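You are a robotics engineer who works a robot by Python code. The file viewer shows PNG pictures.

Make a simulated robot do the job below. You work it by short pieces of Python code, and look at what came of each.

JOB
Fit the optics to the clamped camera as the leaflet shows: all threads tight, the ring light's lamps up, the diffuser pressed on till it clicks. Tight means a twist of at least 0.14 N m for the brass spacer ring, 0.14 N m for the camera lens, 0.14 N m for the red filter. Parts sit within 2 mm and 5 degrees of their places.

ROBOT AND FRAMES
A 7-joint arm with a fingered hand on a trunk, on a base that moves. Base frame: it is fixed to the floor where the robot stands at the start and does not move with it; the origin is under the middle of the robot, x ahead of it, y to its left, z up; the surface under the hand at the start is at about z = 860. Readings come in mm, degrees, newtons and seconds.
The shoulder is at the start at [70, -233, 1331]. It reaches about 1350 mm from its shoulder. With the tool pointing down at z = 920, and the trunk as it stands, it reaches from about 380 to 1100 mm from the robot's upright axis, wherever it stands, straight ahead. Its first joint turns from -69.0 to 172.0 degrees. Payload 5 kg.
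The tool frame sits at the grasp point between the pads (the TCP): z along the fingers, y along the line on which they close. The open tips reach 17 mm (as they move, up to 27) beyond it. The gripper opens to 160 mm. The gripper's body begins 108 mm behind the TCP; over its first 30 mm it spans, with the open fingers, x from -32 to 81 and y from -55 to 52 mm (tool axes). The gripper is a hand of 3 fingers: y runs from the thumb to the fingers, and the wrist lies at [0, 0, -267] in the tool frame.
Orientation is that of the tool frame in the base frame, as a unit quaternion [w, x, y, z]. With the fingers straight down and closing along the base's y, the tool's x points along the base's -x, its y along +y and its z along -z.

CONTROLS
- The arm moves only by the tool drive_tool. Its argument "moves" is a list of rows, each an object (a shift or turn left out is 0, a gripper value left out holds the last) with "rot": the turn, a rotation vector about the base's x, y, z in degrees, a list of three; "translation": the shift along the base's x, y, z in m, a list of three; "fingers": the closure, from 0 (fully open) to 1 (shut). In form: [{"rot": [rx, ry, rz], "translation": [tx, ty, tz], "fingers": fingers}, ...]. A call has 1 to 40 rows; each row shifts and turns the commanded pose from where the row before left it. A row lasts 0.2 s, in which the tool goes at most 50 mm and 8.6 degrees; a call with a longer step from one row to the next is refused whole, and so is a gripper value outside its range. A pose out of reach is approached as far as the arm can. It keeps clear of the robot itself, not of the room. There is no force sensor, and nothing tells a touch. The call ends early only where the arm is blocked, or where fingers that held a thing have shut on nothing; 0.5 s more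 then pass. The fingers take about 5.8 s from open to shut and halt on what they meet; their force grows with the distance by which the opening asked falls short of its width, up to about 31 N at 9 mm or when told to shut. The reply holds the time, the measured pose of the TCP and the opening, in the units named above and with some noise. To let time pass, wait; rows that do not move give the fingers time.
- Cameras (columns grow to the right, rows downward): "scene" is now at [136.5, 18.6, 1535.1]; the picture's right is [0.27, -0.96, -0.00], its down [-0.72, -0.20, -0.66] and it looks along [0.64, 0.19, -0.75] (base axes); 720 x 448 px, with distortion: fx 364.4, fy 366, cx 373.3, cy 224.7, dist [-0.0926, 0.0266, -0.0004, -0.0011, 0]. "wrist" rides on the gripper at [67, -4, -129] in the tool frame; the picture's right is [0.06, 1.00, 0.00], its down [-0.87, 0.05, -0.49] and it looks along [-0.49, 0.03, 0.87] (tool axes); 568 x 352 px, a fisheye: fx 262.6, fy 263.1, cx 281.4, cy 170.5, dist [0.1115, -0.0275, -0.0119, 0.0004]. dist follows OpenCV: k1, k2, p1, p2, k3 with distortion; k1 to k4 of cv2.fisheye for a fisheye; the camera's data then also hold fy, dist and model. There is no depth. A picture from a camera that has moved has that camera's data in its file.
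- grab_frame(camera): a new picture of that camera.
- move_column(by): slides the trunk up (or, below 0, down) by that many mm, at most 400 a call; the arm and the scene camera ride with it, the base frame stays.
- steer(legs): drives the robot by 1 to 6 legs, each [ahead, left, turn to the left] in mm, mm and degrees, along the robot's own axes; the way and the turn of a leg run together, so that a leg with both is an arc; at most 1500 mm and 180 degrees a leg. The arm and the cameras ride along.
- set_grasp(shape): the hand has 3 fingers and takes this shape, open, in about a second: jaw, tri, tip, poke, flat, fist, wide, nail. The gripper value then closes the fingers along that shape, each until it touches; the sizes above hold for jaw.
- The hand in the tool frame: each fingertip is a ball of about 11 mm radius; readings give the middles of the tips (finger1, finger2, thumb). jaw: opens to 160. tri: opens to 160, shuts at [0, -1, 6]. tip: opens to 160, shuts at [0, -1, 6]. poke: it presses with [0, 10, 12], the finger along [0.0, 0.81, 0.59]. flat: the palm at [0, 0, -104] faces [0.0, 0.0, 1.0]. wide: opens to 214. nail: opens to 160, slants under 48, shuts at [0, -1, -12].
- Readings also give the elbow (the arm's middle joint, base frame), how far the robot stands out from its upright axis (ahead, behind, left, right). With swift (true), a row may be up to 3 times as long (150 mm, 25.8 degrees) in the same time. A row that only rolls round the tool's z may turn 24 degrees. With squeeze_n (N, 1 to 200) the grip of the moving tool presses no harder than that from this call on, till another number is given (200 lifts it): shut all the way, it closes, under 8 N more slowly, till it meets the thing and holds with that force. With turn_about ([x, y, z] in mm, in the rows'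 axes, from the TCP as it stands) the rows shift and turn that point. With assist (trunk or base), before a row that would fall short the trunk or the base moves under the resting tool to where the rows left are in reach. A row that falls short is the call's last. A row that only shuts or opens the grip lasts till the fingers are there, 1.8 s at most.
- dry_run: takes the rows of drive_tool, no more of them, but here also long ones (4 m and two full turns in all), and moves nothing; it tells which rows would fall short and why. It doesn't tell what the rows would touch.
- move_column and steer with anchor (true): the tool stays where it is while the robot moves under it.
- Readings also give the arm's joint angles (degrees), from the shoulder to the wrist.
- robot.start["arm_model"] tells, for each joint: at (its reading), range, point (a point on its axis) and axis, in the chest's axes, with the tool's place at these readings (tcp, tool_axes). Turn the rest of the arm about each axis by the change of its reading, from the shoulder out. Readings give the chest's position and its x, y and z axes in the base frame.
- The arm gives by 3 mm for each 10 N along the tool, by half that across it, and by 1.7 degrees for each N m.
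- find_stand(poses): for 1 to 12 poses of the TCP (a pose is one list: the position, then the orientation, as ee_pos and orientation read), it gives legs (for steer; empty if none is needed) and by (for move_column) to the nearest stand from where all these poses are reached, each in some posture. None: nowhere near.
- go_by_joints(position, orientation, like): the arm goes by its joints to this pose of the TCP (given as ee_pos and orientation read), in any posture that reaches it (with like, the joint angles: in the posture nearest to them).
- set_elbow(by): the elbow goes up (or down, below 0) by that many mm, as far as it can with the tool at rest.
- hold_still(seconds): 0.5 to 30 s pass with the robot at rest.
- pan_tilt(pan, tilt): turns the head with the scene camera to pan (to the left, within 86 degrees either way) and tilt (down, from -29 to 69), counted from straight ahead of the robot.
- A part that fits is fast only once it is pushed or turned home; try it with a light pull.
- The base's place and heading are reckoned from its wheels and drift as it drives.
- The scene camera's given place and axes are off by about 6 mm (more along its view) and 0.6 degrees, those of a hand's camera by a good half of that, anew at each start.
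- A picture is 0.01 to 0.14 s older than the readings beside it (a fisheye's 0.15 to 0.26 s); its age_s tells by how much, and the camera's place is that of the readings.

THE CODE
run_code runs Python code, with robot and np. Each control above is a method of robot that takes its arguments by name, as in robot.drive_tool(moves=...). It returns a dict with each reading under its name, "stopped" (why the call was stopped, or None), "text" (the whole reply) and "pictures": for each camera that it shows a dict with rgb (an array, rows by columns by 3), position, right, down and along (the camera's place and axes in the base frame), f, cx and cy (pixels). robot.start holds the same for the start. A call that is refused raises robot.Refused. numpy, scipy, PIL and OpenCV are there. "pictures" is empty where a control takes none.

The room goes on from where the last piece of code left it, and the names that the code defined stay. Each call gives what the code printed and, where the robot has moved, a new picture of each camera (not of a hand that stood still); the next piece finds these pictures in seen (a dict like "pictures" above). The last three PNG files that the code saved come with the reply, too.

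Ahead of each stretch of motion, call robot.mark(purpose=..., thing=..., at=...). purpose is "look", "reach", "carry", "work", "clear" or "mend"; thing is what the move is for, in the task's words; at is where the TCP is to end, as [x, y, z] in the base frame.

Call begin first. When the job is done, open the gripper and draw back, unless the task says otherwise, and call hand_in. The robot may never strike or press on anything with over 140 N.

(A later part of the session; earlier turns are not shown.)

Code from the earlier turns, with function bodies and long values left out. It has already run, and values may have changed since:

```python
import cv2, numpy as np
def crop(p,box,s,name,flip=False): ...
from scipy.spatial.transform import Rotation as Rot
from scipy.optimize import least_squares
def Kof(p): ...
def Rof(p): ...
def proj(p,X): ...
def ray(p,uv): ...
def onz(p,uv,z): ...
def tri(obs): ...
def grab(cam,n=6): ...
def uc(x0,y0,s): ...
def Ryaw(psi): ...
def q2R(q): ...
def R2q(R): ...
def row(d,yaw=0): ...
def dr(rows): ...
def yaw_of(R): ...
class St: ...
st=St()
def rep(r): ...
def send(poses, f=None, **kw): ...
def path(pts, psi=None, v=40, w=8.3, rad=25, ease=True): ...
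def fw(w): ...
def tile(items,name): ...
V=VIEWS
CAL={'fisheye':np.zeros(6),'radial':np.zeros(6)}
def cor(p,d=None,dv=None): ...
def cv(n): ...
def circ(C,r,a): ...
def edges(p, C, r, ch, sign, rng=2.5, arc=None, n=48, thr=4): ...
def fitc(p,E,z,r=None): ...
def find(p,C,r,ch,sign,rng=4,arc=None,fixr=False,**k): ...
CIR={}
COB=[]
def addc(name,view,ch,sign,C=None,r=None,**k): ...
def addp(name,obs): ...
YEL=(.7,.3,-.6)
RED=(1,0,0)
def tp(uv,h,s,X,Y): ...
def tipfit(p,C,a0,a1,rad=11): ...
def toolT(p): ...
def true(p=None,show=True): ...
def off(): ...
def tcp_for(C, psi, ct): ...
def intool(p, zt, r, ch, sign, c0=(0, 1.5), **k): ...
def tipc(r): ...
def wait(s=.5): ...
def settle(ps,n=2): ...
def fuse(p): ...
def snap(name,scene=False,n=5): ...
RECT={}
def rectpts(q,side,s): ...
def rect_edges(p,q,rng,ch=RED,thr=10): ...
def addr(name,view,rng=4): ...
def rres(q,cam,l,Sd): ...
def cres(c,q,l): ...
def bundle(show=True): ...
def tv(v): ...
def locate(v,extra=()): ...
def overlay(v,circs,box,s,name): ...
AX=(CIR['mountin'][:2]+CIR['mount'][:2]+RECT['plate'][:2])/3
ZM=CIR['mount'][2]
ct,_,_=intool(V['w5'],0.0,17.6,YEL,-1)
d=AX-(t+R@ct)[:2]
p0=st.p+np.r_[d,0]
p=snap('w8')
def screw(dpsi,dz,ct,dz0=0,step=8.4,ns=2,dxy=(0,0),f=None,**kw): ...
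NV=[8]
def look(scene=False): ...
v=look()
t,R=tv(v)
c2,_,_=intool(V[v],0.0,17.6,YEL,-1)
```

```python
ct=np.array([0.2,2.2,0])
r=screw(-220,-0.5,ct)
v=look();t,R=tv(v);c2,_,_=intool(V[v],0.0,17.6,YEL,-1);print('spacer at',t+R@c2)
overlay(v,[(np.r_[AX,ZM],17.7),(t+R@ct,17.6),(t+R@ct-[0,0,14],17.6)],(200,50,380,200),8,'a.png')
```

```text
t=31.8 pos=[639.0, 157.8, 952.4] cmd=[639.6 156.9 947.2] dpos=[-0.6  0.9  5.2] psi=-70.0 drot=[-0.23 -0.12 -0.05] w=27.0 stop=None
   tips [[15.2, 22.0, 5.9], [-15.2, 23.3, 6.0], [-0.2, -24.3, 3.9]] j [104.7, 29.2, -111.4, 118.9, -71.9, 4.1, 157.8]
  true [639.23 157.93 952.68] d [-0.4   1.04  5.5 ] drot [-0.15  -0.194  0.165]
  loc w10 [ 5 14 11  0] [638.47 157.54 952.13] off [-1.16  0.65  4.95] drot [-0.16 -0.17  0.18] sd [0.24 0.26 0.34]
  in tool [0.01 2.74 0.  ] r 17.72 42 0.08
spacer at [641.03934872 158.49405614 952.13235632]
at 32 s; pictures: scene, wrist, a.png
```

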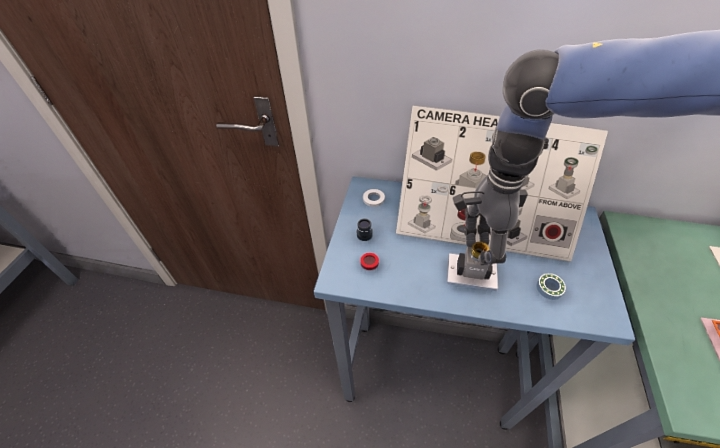

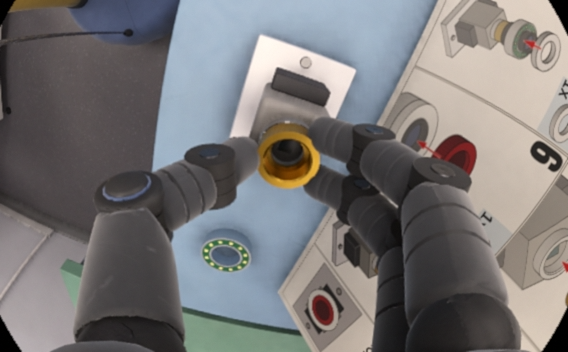

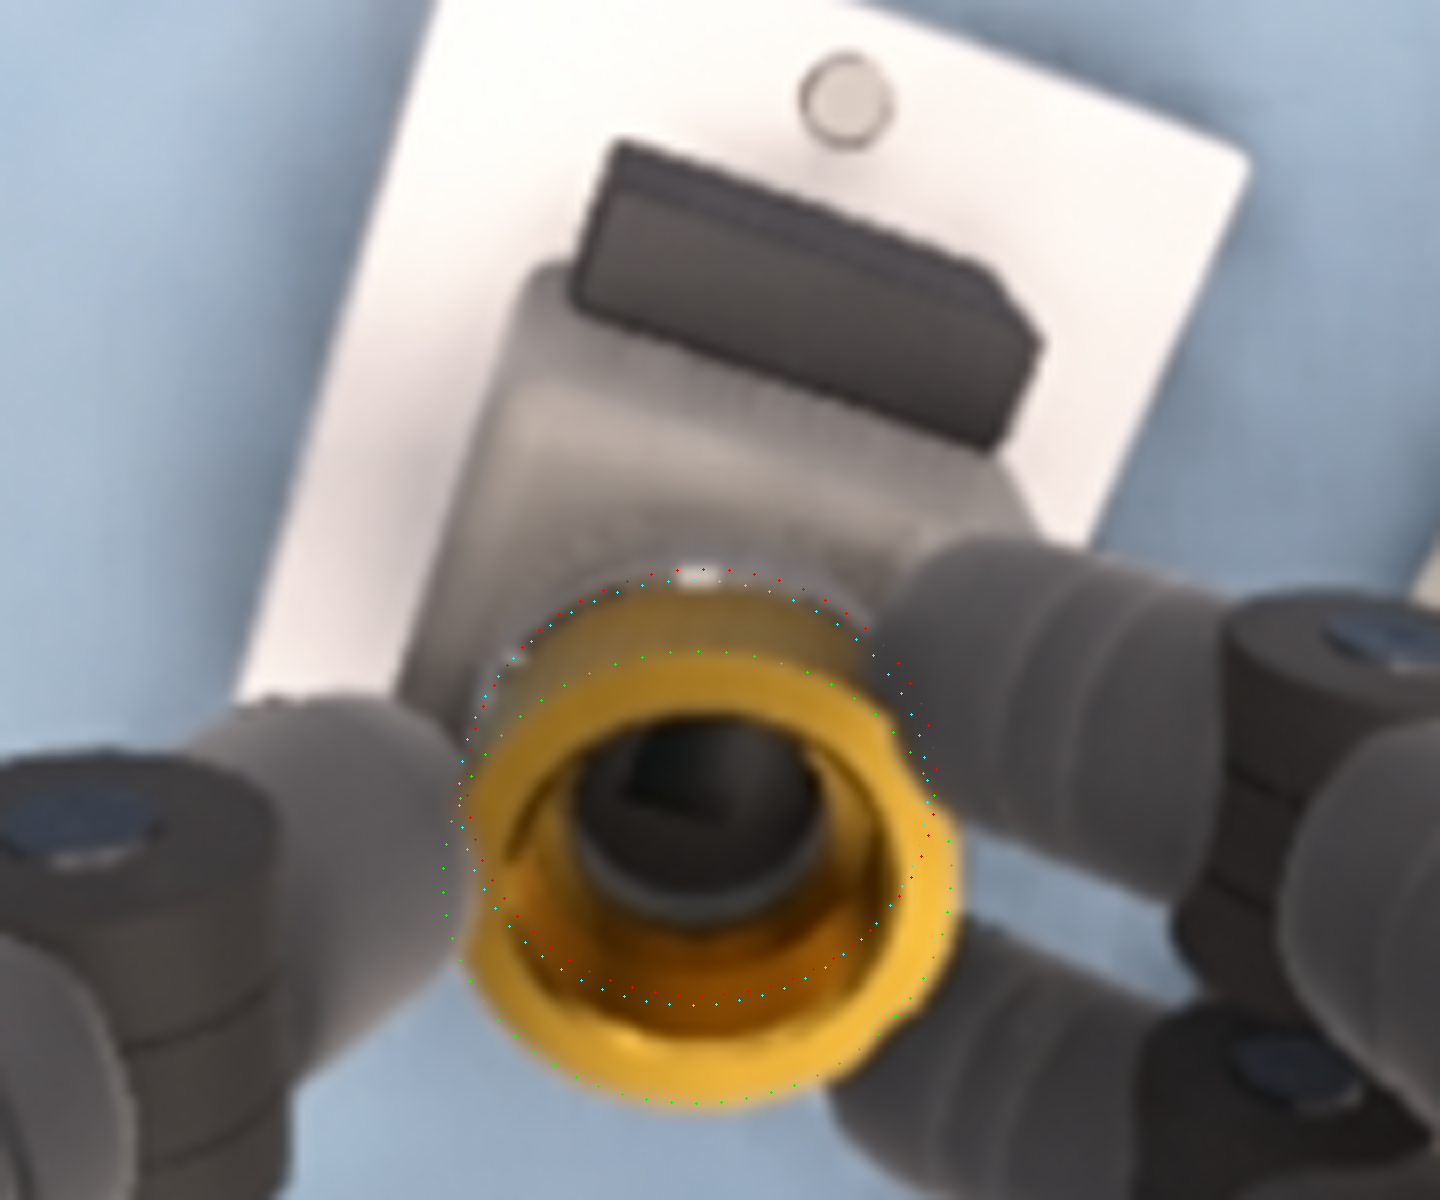

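```python
def regrip(psi2,ct,wopen,dz=0,sq=12):
    c=st.p+Ryaw(st.psi).apply([ct[0],ct[1],0]);n=int(np.ceil(abs(psi2-st.psi)/23.5))
    ps=[(st.p,st.psi,fw(wopen))]+[(st.p,st.psi+(psi2-st.psi)*i/n) for i in range(1,n+1)]
    e=c-Ryaw(psi2).apply([ct[0],ct[1],0])+[0,0,dz]
    ps+=[(e,psi2),(e,psi2,1.0),(e,psi2)]
    return send(ps,squeeze_n=sq)
r=regrip(250,ct,46,dz=0.5)
v=look();t,R=tv(v);c2,_,_=intool(V[v],0.0,17.6,YEL,-1);print('spacer at',t+R@c2)
overlay(v,[(np.r_[AX,ZM],17.7)],(200,50,380,200),8,'a.png')
```

```text
t=38.1 pos=[638.7, 157.6, 948.5] cmd=[639.5 158.4 947.7] dpos=[-0.8 -0.8  0.8] psi=250.0 drot=[-0.07  0.09  0.05] w=25.1 stop=None
   tips [[14.9, 24.0, 6.0], [-15.6, 22.4, 5.9], [0.0, -24.5, 4.3]] j [120.3, 20.0, -133.6, 120.2, -49.4, 9.8, -157.7]
  true [637.67 158.1  949.79] d [-1.82 -0.29  2.11] drot [-0.104  0.177  0.108]
  loc w11 [ 9 14  6  1] [637.42 158.81 950.5 ] off [-2.07  0.42  2.82] drot [-0.09  0.19  0.09] sd [0.23 0.25 0.3 ]
  in tool [-0.03  3.2   0.  ] r 17.99 42 0.11
spacer at [640.41984014 157.68350694 950.49275056]
at 38 s; pictures: scene, wrist, a.png
```

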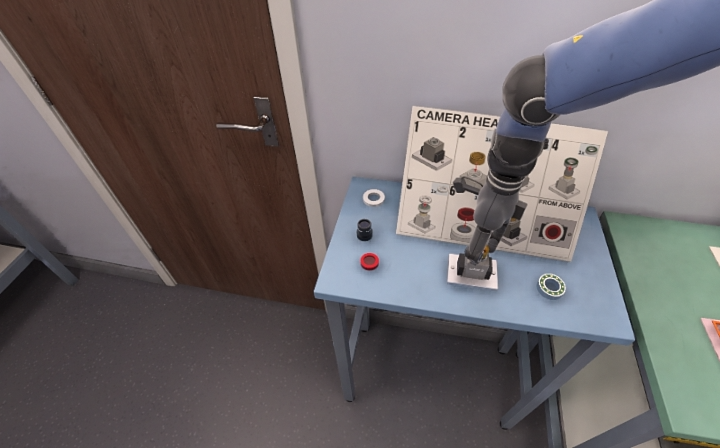

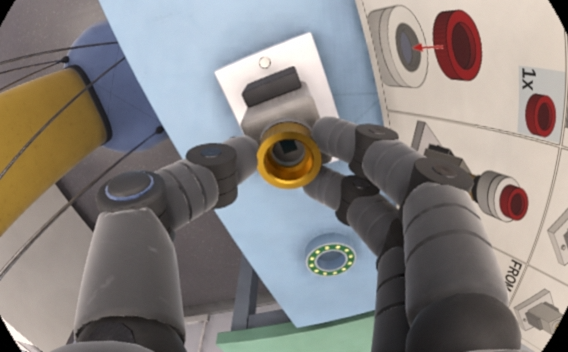

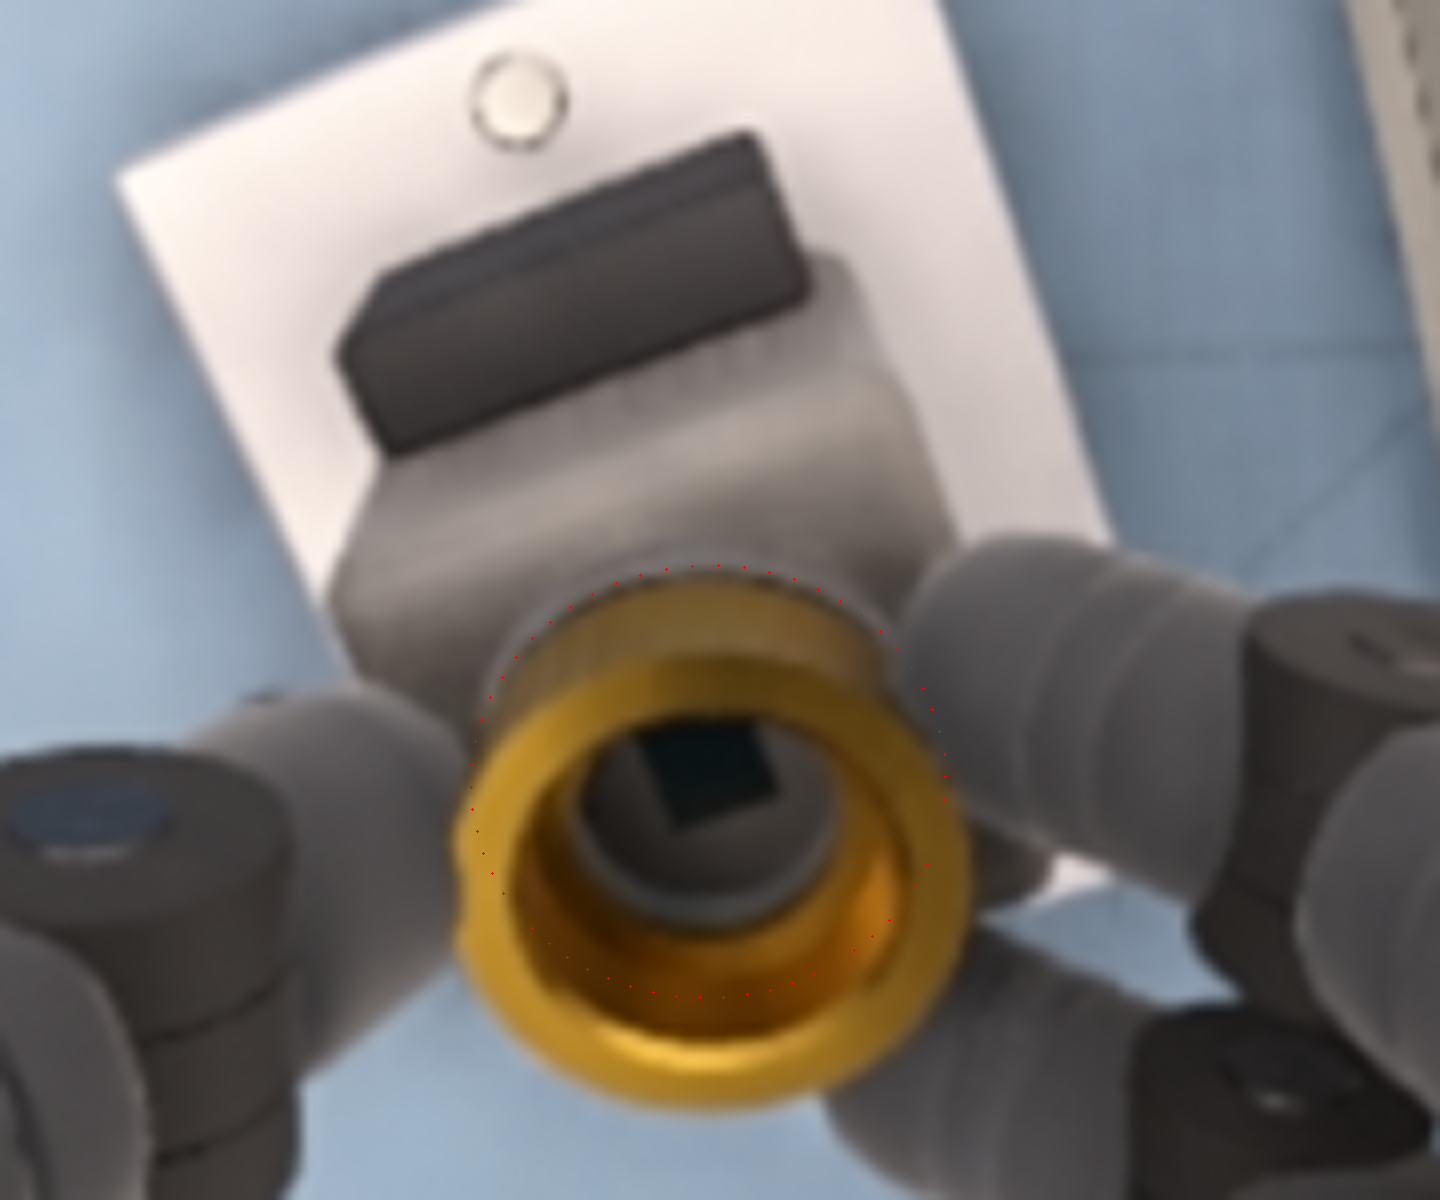

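```python
ct=np.array([0.3,2.6,0])
r=screw(-130,-0.4,ct,dxy=(0.3,0.5))
v=look();t,R=tv(v);c2,_,_=intool(V[v],-2,17.6,YEL,-1);print('spacer at',t+R@c2)
overlay(v,[(np.r_[AX,ZM],17.7)],(200,50,380,200),8,'a.png')
```

```text
t=41.9 pos=[642.1, 161.2, 949.8] cmd=[644.4 159.8 947.3] dpos=[-2.3  1.4  2.5] psi=120.0 drot=[ 0.31  0.08 -0.  ] w=23.6 stop=None
   tips [[14.4, 23.7, 7.5], [-15.6, 22.4, 5.9], [0.0, -24.5, 4.3]] j [110.8, 26.4, -119.9, 118.8, -63.5, 6.8, -31.1]
  true [641.83 160.97 950.8 ] d [-2.61  1.13  3.53] drot [ 0.36   0.083 -0.08 ]
  loc w12 [13  0  4 14] [642.66 161.11 950.26] off [-1.78  1.27  2.98] drot [0.4 0.  0.1] sd [0.27 0.29 0.37]
  in tool [ 0.74  2.84 -2.  ] r 17.84 46 0.07
spacer at [640.57894567 159.03500589 952.24228727]
at 42 s; pictures: scene, wrist, a.png
```

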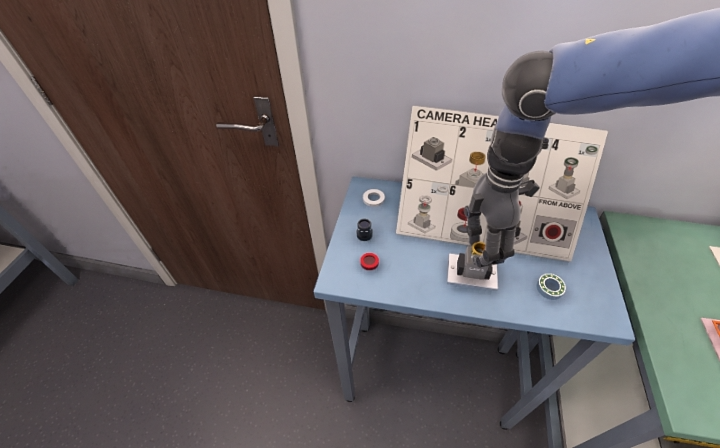

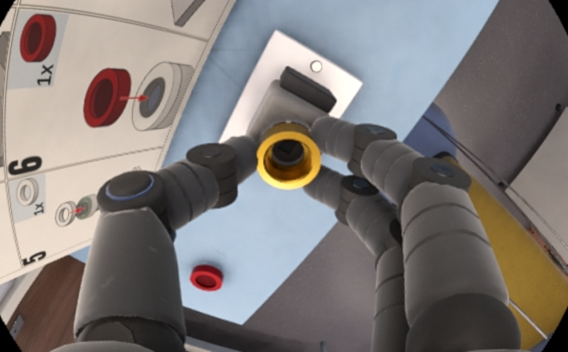

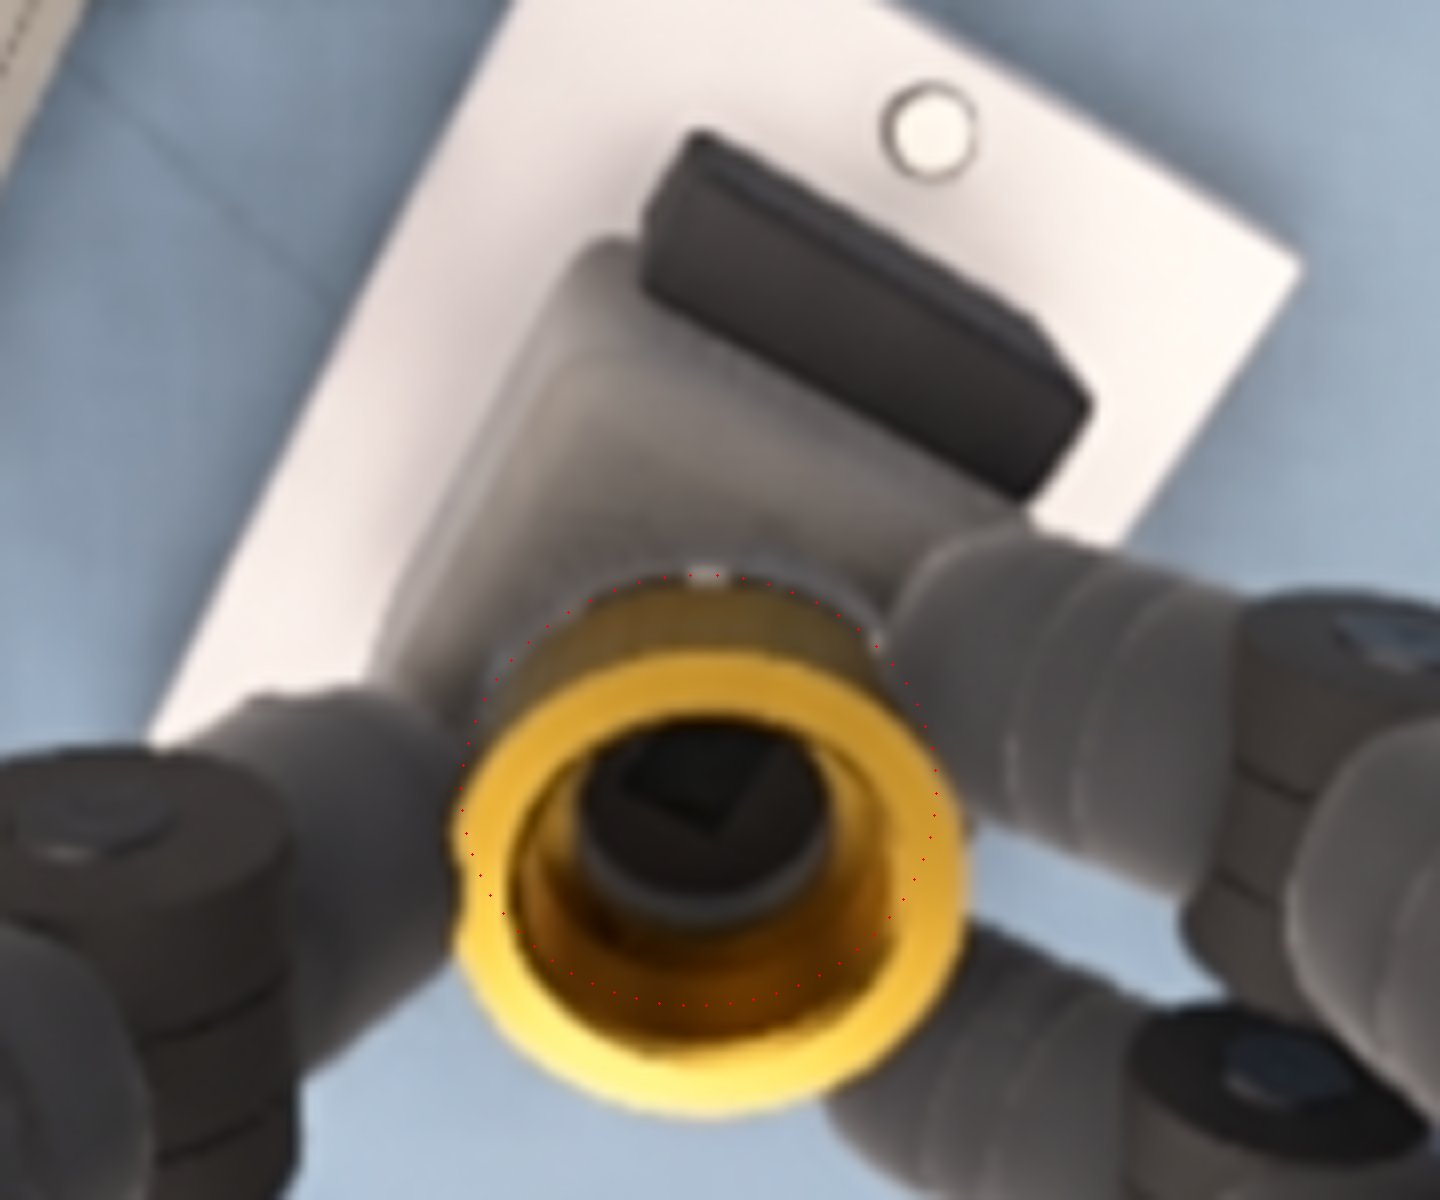

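```python
r=screw(-100,-0.3,ct,dxy=(-0.3,0))
v=look();t,R=tv(v);c2,_,_=intool(V[v],-2,17.6,YEL,-1);print('spacer at',t+R@c2)
overlay(v,[(np.r_[AX,ZM],17.7)],(200,50,380,200),8,'a.png')
```

```text
t=44.8 pos=[641.8, 156.4, 950.4] cmd=[643.2 155.9 947. ] dpos=[-1.4  0.5  3.4] psi=20.0 drot=[ 0.09  0.13 -0.08] w=23.1 stop=None
   tips [[14.4, 23.7, 7.5], [-15.6, 22.4, 5.9], [0.0, -24.5, 4.3]] j [105.5, 29.0, -112.8, 118.6, -70.4, 4.6, 67.5]
  true [641.93 157.09 951.04] d [-1.28  1.15  4.06] drot [ 0.202 -0.073 -0.026]
  loc w13 [ 0  7 14 14] [642.51 156.72 950.25] off [-0.7   0.77  3.27] drot [ 0.18 -0.08  0.02] sd [0.24 0.23 0.25]
  in tool [ 0.44  2.76 -2.  ] r 17.87 46 0.07
spacer at [641.14469785 159.15080815 952.25755424]
at 45 s; pictures: scene, wrist, a.png
```

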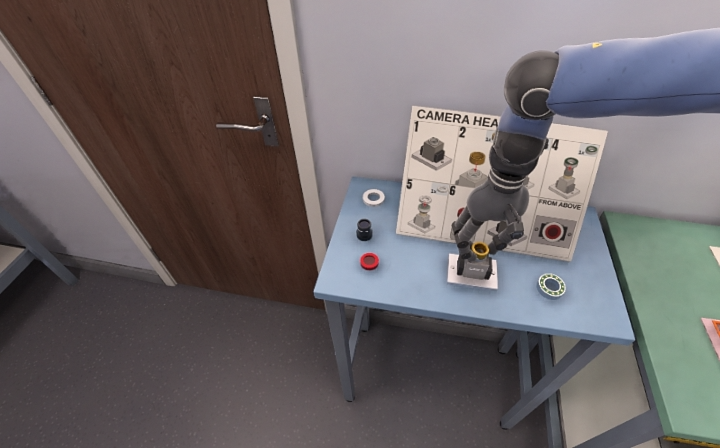

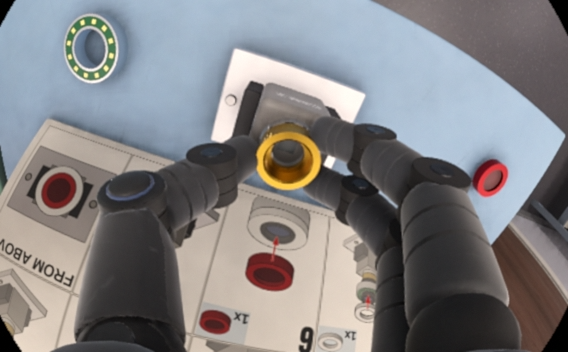

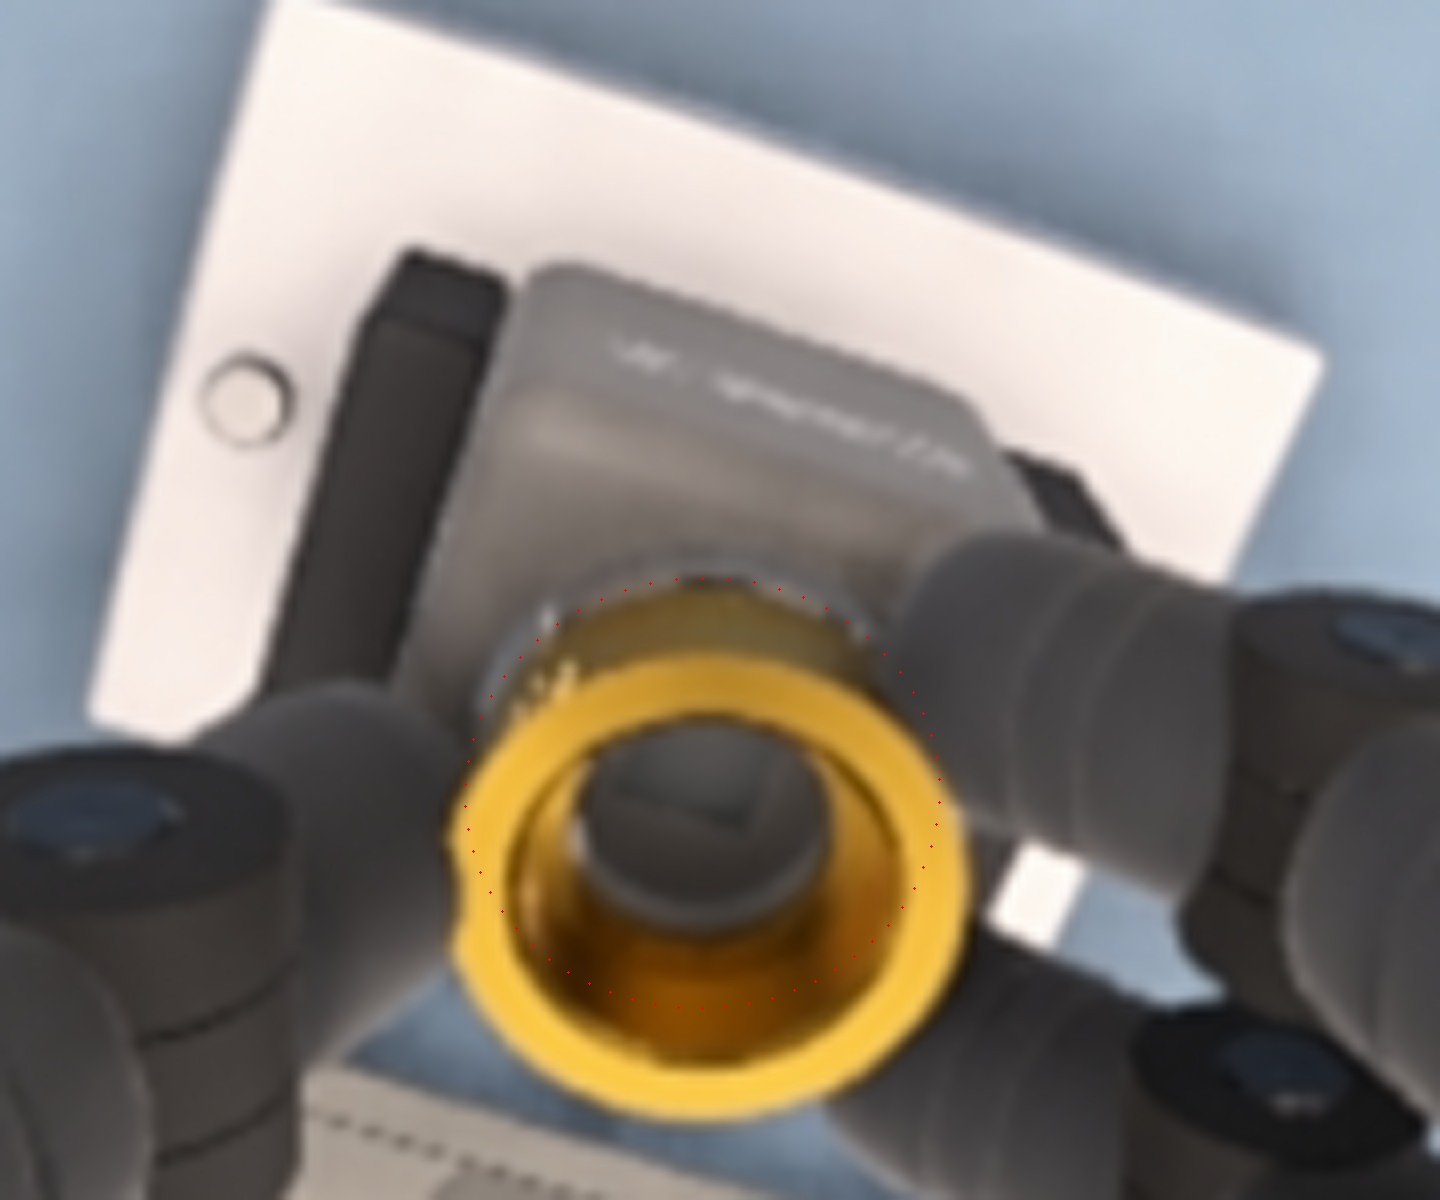

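```python
r=screw(-90,-0.2,ct)
v=look();t,R=tv(v);c2,_,_=intool(V[v],-2,17.6,YEL,-1);print('spacer at',t+R@c2)
for w in ('w8','w9','w10','w11','w13','w14'): addc('ringin',w,RED,1)
bundle()
AX=(CIR['mountin'][:2]+CIR['mount'][:2]+RECT['plate'][:2])/3;ZM=CIR['mount'][2]
def height(v,z0,r,ch,sign,**k):
    p=cv(v);E,C,rr,e=find(p,np.r_[AX,z0],r,ch,sign,**k);l=ray(p,E)@Rof(p).T
    s=least_squares(lambda x:cres(np.r_[AX,x[0],x[1]],p,l),[z0,r],loss='soft_l1',f_scale=.3);print(v,'psi',round(V[v]['cmd'][1]),'tcp z',tv(v)[0][2].round(2),'top z, r',s.x.round(2),'free',C.round(2),len(E));return s.x[0]
for i in range(8,15): height(f'w{i}',952.5,17.7,YEL,-1)
tile([(V['w10'],(288,140),60,7),(V['w14'],(288,140),60,7)],'a.png')
```

```text
t=47.5 pos=[639.2, 156.5, 950.4] cmd=[639.7 157.1 946.8] dpos=[-0.5 -0.6  3.6] psi=-70.0 drot=[-0.03  0.16  0.46] w=23.1 stop=None
   tips [[14.4, 23.7, 7.5], [-15.6, 22.4, 5.9], [0.0, -24.5, 4.3]] j [104.3, 29.4, -111.0, 118.9, -72.1, 4.1, 157.3]
  true [638.81 156.75 950.8 ] d [-0.89 -0.36  4.03] drot [0.082 0.218 0.421]
  loc w14 [ 5 14 11  0] [638.6  157.13 950.4 ] off [-1.1   0.02  3.63] drot [0.09 0.23 0.4 ] sd [0.23 0.27 0.32]
  in tool [ 0.75  3.03 -2.  ] r 17.68 46 0.08
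spacer at [641.1895432  158.87980699 952.39695516]
ringin w8 48 [644.21 -15.12 878.28] 15.94 0.16
ringin w9 48 [644.16 -16.22 878.28] 16.6 0.08
ringin w10 48 [643.43 -14.79 878.28] 15.94 0.17
ringin w11 48 [643.81 -15.3  878.28] 15.97 0.17
ringin w13 48 [643.17 -14.74 878.28] 16.42 0.08
ringin w14 48 [644.06 -14.8  878.28] 15.9 0.17
rms 0.4638729232787098
[-0.28 -0.03 -0.02 -0.96 -0.55 -0.19] [0.07 0.07 0.1  0.33 0.87 1.4 ]
spacer [ 692.8  -122.67  880.54   17.5 ] [0.48 0.47 1.73 0.07]
ringin [644.3  -15.4  878.87  16.3 ] [0.33 0.3  1.65 0.04]
ringout [644.27 -15.36 878.86  29.08] [0.33 0.31 1.66 0.07]
mount [640.68 159.01 937.32  17.73] [0.27 0.3  1.67 0.07]
mountin [640.73 159.34 937.21  12.97] [0.27 0.3  1.67 0.07]
leaf_r [730.59 -67.83 866.99]
pl_nr [606.12 100.24 873.65]
tab_nr [ 561.29 -186.93  863.18]
bolt_l [636.76 204.94 876.19]
plate [640.82 159.15 872.86   4.89  39.67  54.86]
w1 [ 0.03 -0.01  0.1   0.47 -0.37  0.64]
w10 [-0.02  0.   -0.09 -0.48 -0.11  0.21]
w11 [-0.01  0.01 -0.02 -0.17 -0.11 -0.88]
w12 [ 0.01  0.02 -0.06 -0.23 -0.41  0.2 ]
w13 [ 0.01  0.01 -0.22 -0.12  0.34 -0.02]
w14 [-0.01 -0.02  0.04  0.24 -0.47 -0.14]
w2 [ 0.17 -0.02  0.1  -0.33 -0.99  2.44]
w3 [ 0.08  0.03  0.27 -0.01  0.15  1.19]
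w4 [ 0.02  0.02  0.03  0.21 -0.24 -0.08]
w5 [ 0.02  0.02  0.   -0.05  0.15  0.43]
w6 [ 0.    0.01  0.01  0.09  0.62 -0.44]
w7 [-0.02  0.01  0.    0.19  0.06 -0.45]
w8 [-0.05 -0.02  0.04 -0.16  0.53 -0.1 ]
w9 [-0.01 -0.05  0.03  0.24 -0.07  0.32]
w8 psi 250 tcp z 953.67 top z, r [953.82  17.61] free [640.41 158.53 952.5 ] 38
w9 psi 150 tcp z 953.63 top z, r [954.1   17.67] free [639.77 158.98 952.5 ] 41
w10 psi -70 tcp z 952.46 top z, r [953.46  17.65] free [641.   158.73 952.5 ] 42
w11 psi 250 tcp z 950.52 top z, r [953.19  17.66] free [640.67 158.81 952.5 ] 42
w12 psi 120 tcp z 950.41 top z, r [952.13  17.97] free [640.48 158.72 952.5 ] 46
w13 psi 20 tcp z 951.21 top z, r [953.27  17.91] free [641.12 159.33 952.5 ] 46
w14 psi -70 tcp z 950.71 top z, r [953.1   17.67] free [641.07 158.99 952.5 ] 46
at 48 s; pictures: scene, wrist, a.png
```

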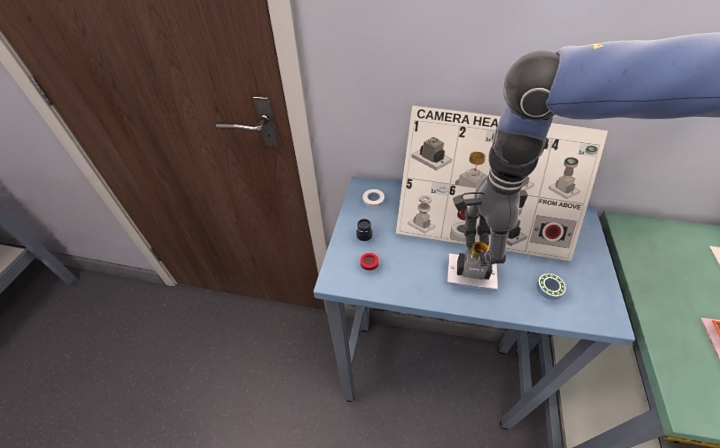

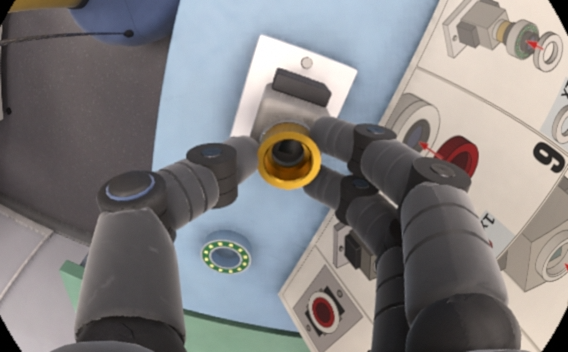

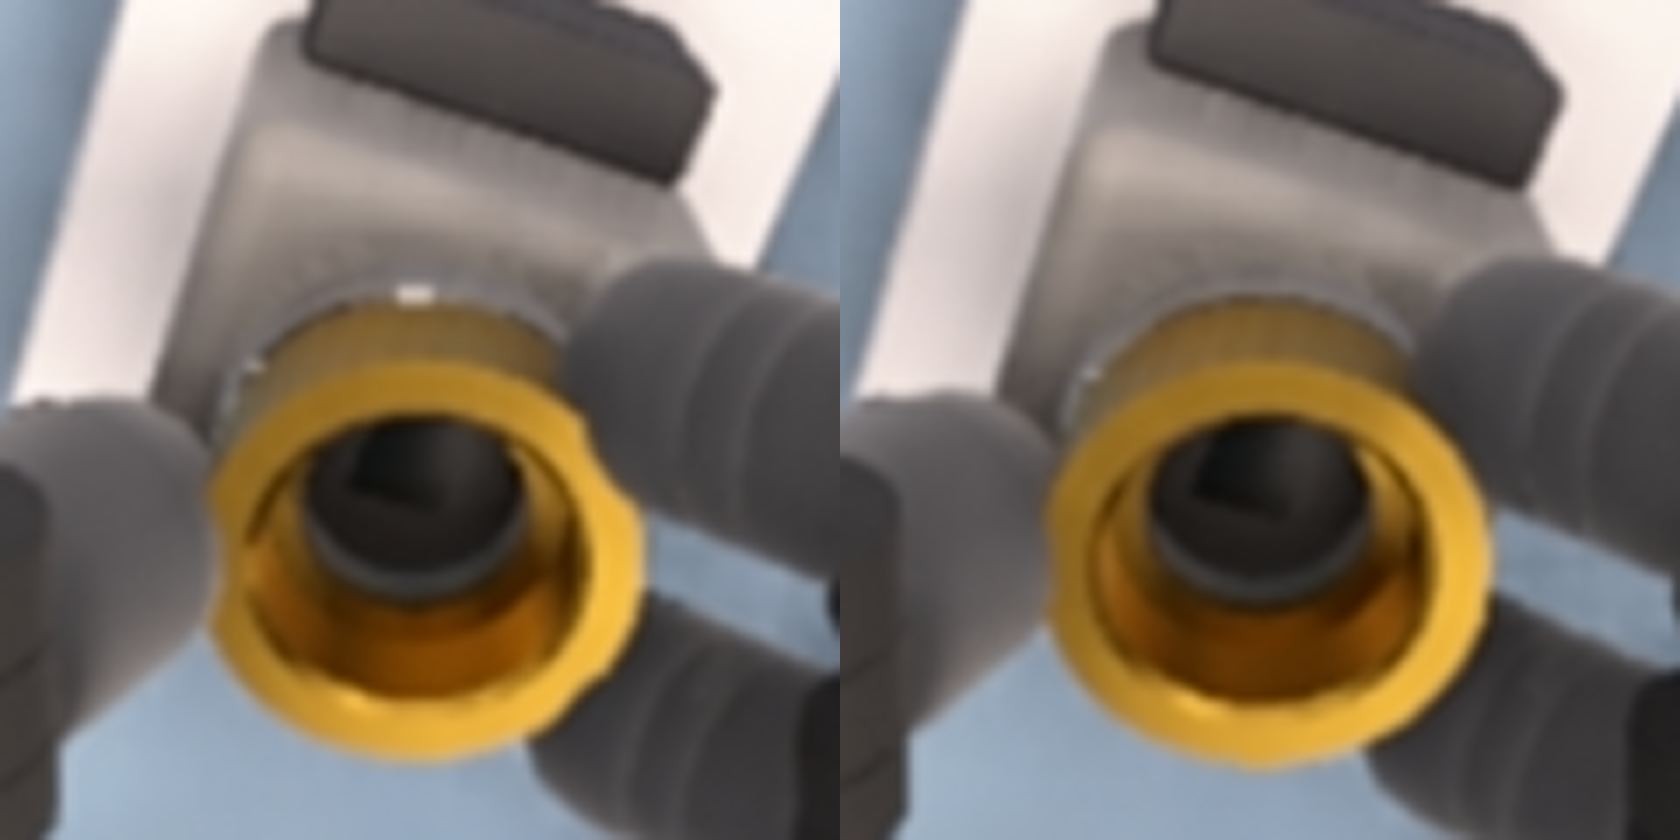

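```python
def shift(a,b,box):
    x0,y0,x1,y1=box
    def pre(p):
        g=np.log(p['rgb'].mean(2).astype(np.float32)+10);return (cv2.GaussianBlur(g,(0,0),.7)-cv2.GaussianBlur(g,(0,0),2.5))
    A=pre(a)[y0:y1,x0:x1];B=pre(b);W=np.array([[1,0,x0],[0,1,y0]],np.float32)
    try: cc,W=cv2.findTransformECC(A,B,W,cv2.MOTION_TRANSLATION,(3,60,1e-5),None,1)
    except cv2.error: return None
    return np.r_[W[:,2]-[x0,y0],cc].round(2)
for w in ('w12','w13','w14'):
    print(w,[shift(V['w11'],V[w],b) for b in [(196,147,226,166),(362,127,388,138),(347,180,372,190)]])
for w in ('w7','w8','w9','w10'):
    print(w,[shift(V['w6'],V[w],b) for b in [(196,147,226,166),(360,127,386,138),(347,180,372,190)]])
tile([(V[w],(290,160),105,4) for w in('w13','w14')],'a.png')
print(st.last['text'])
```

```text
w12 [array([-0.88, -0.25,  0.81]), array([-3.95, -1.37,  0.73]), array([-2.29, -0.92,  0.82])]
w13 [array([ 0.22, -0.4 ,  0.64]), array([-2.28, -0.8 ,  0.72]), array([-0.29,  0.55,  0.66])]
w14 [array([ 0.54, -0.28,  0.88]), array([-2.  , -0.48,  0.95]), array([-0.7 ,  0.39,  0.74])]
w7 [array([0.16, 0.18, 0.86]), array([-0.08, -0.02,  0.95]), array([0.07, 0.08, 0.98])]
w8 [array([-0.04,  0.17,  0.82]), array([-0.34, -0.01,  0.96]), array([-0.5 , -0.01,  0.93])]
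w9 [array([-0.63,  0.16,  0.67]), array([-0.7 , -0.16,  0.86]), array([-1.04, -0.62,  0.89])]
w10 [array([1.45, 0.28, 0.74]), array([ 0.38, -0.01,  0.9 ]), array([ 0.63, -0.03,  0.58])]
time_s: 47.5
ee_pos: [639.2, 156.5, 950.4]
orientation: [-0.001, 0.57, 0.821, -0.001]
gripper_width: 23.1
shape: jaw
fingertips: [[14.4, 23.7, 7.5], [-15.6, 22.4, 5.9], [0.0, -24.5, 4.3]]
joint angles: [104.3, 29.4, -111.0, 118.9, -72.1, 4.1, 157.3]
elbow: [565.6, -240.8, 1443.2]
joints allow a turn about the tool's z of: [10.0, -330.0]
trunk travel left (down, up): [-722.0, 218.0]
robot x, y, heading: [-2.4, 237.4, -0.2]
stands out: [716.0, 280.0, 280.0, 572.0]
chest position: [6.8, 234.9, 1331.1]
chest axes: [[1.0, -0.0028, -0.0051], [0.0028, 1.0, 0.0033], [0.0051, -0.0033, 1.0]]
head pan, tilt: [15.9, 48.1]
at 48 s; pictures: a.png
```

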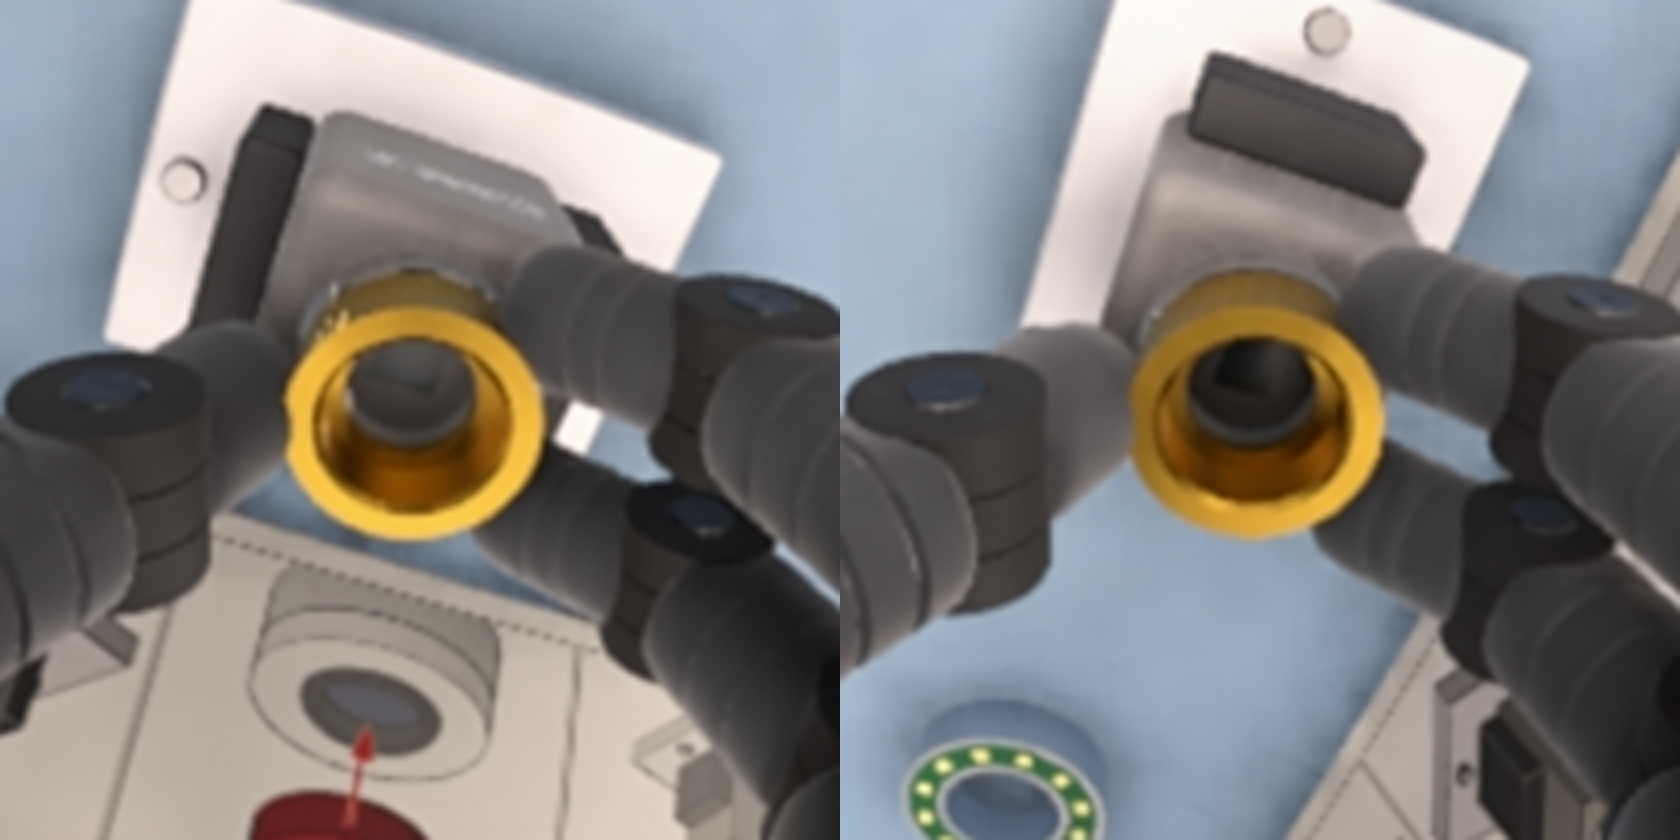

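```python
LP=np.array([730.6,-67.8,867.]);ex=np.array([np.cos(np.radians(3.2)),np.sin(np.radians(3.2)),0]);LY=np.array([-ex[1],ex[0],0]);LU=ex*166+[0,0,255];LL=np.linalg.norm(LU);LU/=LL;LN=np.cross(LY,LU)
def world(p,uv):
    v=ray(p,uv);o=p['position'];out=[]
    for d in v:
        t=(LP-o)@LN/(d@LN);X=o+t*d
        if t>0 and -5<(X-LP)@LY<437 and -5<(X-LP)@LU<LL+5: out.append(X);continue
        t=(868-o[2])/d[2];X=o+t*d
        if t>0 and 535-.088*X[1]<X[0]<940 and X[1]<500:
            out.append(X if np.linalg.norm(X[:2]-AX)>75 else X*np.nan);continue
        out.append(o+d*900)
    return np.array(out)
HM=np.full((352,568),255,np.uint8)
cv2.fillPoly(HM,[np.array([(40,352),(55,190),(140,130),(215,120),(250,105),(320,105),(420,110),(520,160),(545,352),(360,352),(360,270),(310,225),(230,225),(195,260),(215,352)],np.int32)],0)
yy,xx=np.mgrid[:352,:568];HM[np.hypot(xx-281,yy-170)>285]=0;HM[:8]=0;HM[-8:]=0;HM[:,:8]=0;HM[:,-8:]=0
def relmove(va,vb,show=True):
    a,b=V[va],V[vb];p=cv(va)
    def pre(q):
        g=np.log(q['rgb'].mean(2).astype(np.float32)+15);g=cv2.GaussianBlur(g,(0,0),.8)-cv2.GaussianBlur(g,(0,0),5);return np.clip(128+g*250,0,255).astype(np.uint8)
    A,B=pre(a),pre(b);u=cv2.goodFeaturesToTrack(A,400,.02,6,mask=HM)
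    u2,ok,_=cv2.calcOpticalFlowPyrLK(A,B,u,None,winSize=(15,15),maxLevel=2,criteria=(3,50,1e-3))
    u=u.reshape(-1,2).astype(float);u2=u2.reshape(-1,2);X=world(p,u);k=(ok.ravel()>0)&np.isfinite(X[:,0]);X=X[k];u=u[k];u2=u2[k];t0=toolT(a)[0];b0=proj(p,X)-u
    f=lambda x:(proj(p,Rot.from_rotvec(x[:3],degrees=True).inv().apply(X-t0-x[3:])+t0)-u2-b0).ravel()
    s=least_squares(f,np.zeros(6),loss='cauchy',f_scale=.1)
    if show: print(f'  move {va}->{vb}: rot',s.x[:3].round(3),'shift',s.x[3:].round(2),'n',k.sum(),'res',np.median(abs(s.fun)).round(3))
    return s.x
def release(w):
    va=f'w{NV[0]}';r=send([(st.p,st.psi,fw(w))]);v=look();relmove(va,v);return v
relmove('w7','w8')
v=release(44);height(v,952.5,17.7,YEL,-1)
crop(V[v],(200,50,380,200),8,'a.png')
```

```text
move w7->w8: rot [0.154 0.005 0.016] shift [-1.61 -0.47 -9.6 ] n 115 res 0.269
t=48.7 pos=[638.7, 158.0, 952.0] cmd=[639.7 157.1 946.8] dpos=[-1.   0.9  5.2] psi=-70.0 drot=[0.13 0.19 0.62] w=43.9 stop=None
   tips [[14.6, 33.0, 5.7], [-15.3, 33.2, 6.5], [0.2, -33.9, 4.6]] j [104.3, 29.4, -110.9, 118.9, -72.1, 4.3, 157.2]
  true [638.   157.41 952.54] d [-1.7   0.3   5.77] drot [0.154 0.099 0.539]
  loc w15 [ 6 14 11  2] [638.4  157.84 951.89] off [-1.3   0.73  5.11] drot [0.2  0.09 0.5 ] sd [0.23 0.28 0.31]
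  move w14->w15: rot [ 0.087 -0.029  0.182] shift [-0.32  0.59  1.82] n 80 res 0.037
w15 psi -70 tcp z 951.89 top z, r [952.3   17.64] free [640.67 159.24 952.5 ] 48
at 49 s; pictures: scene, wrist, a.png
```

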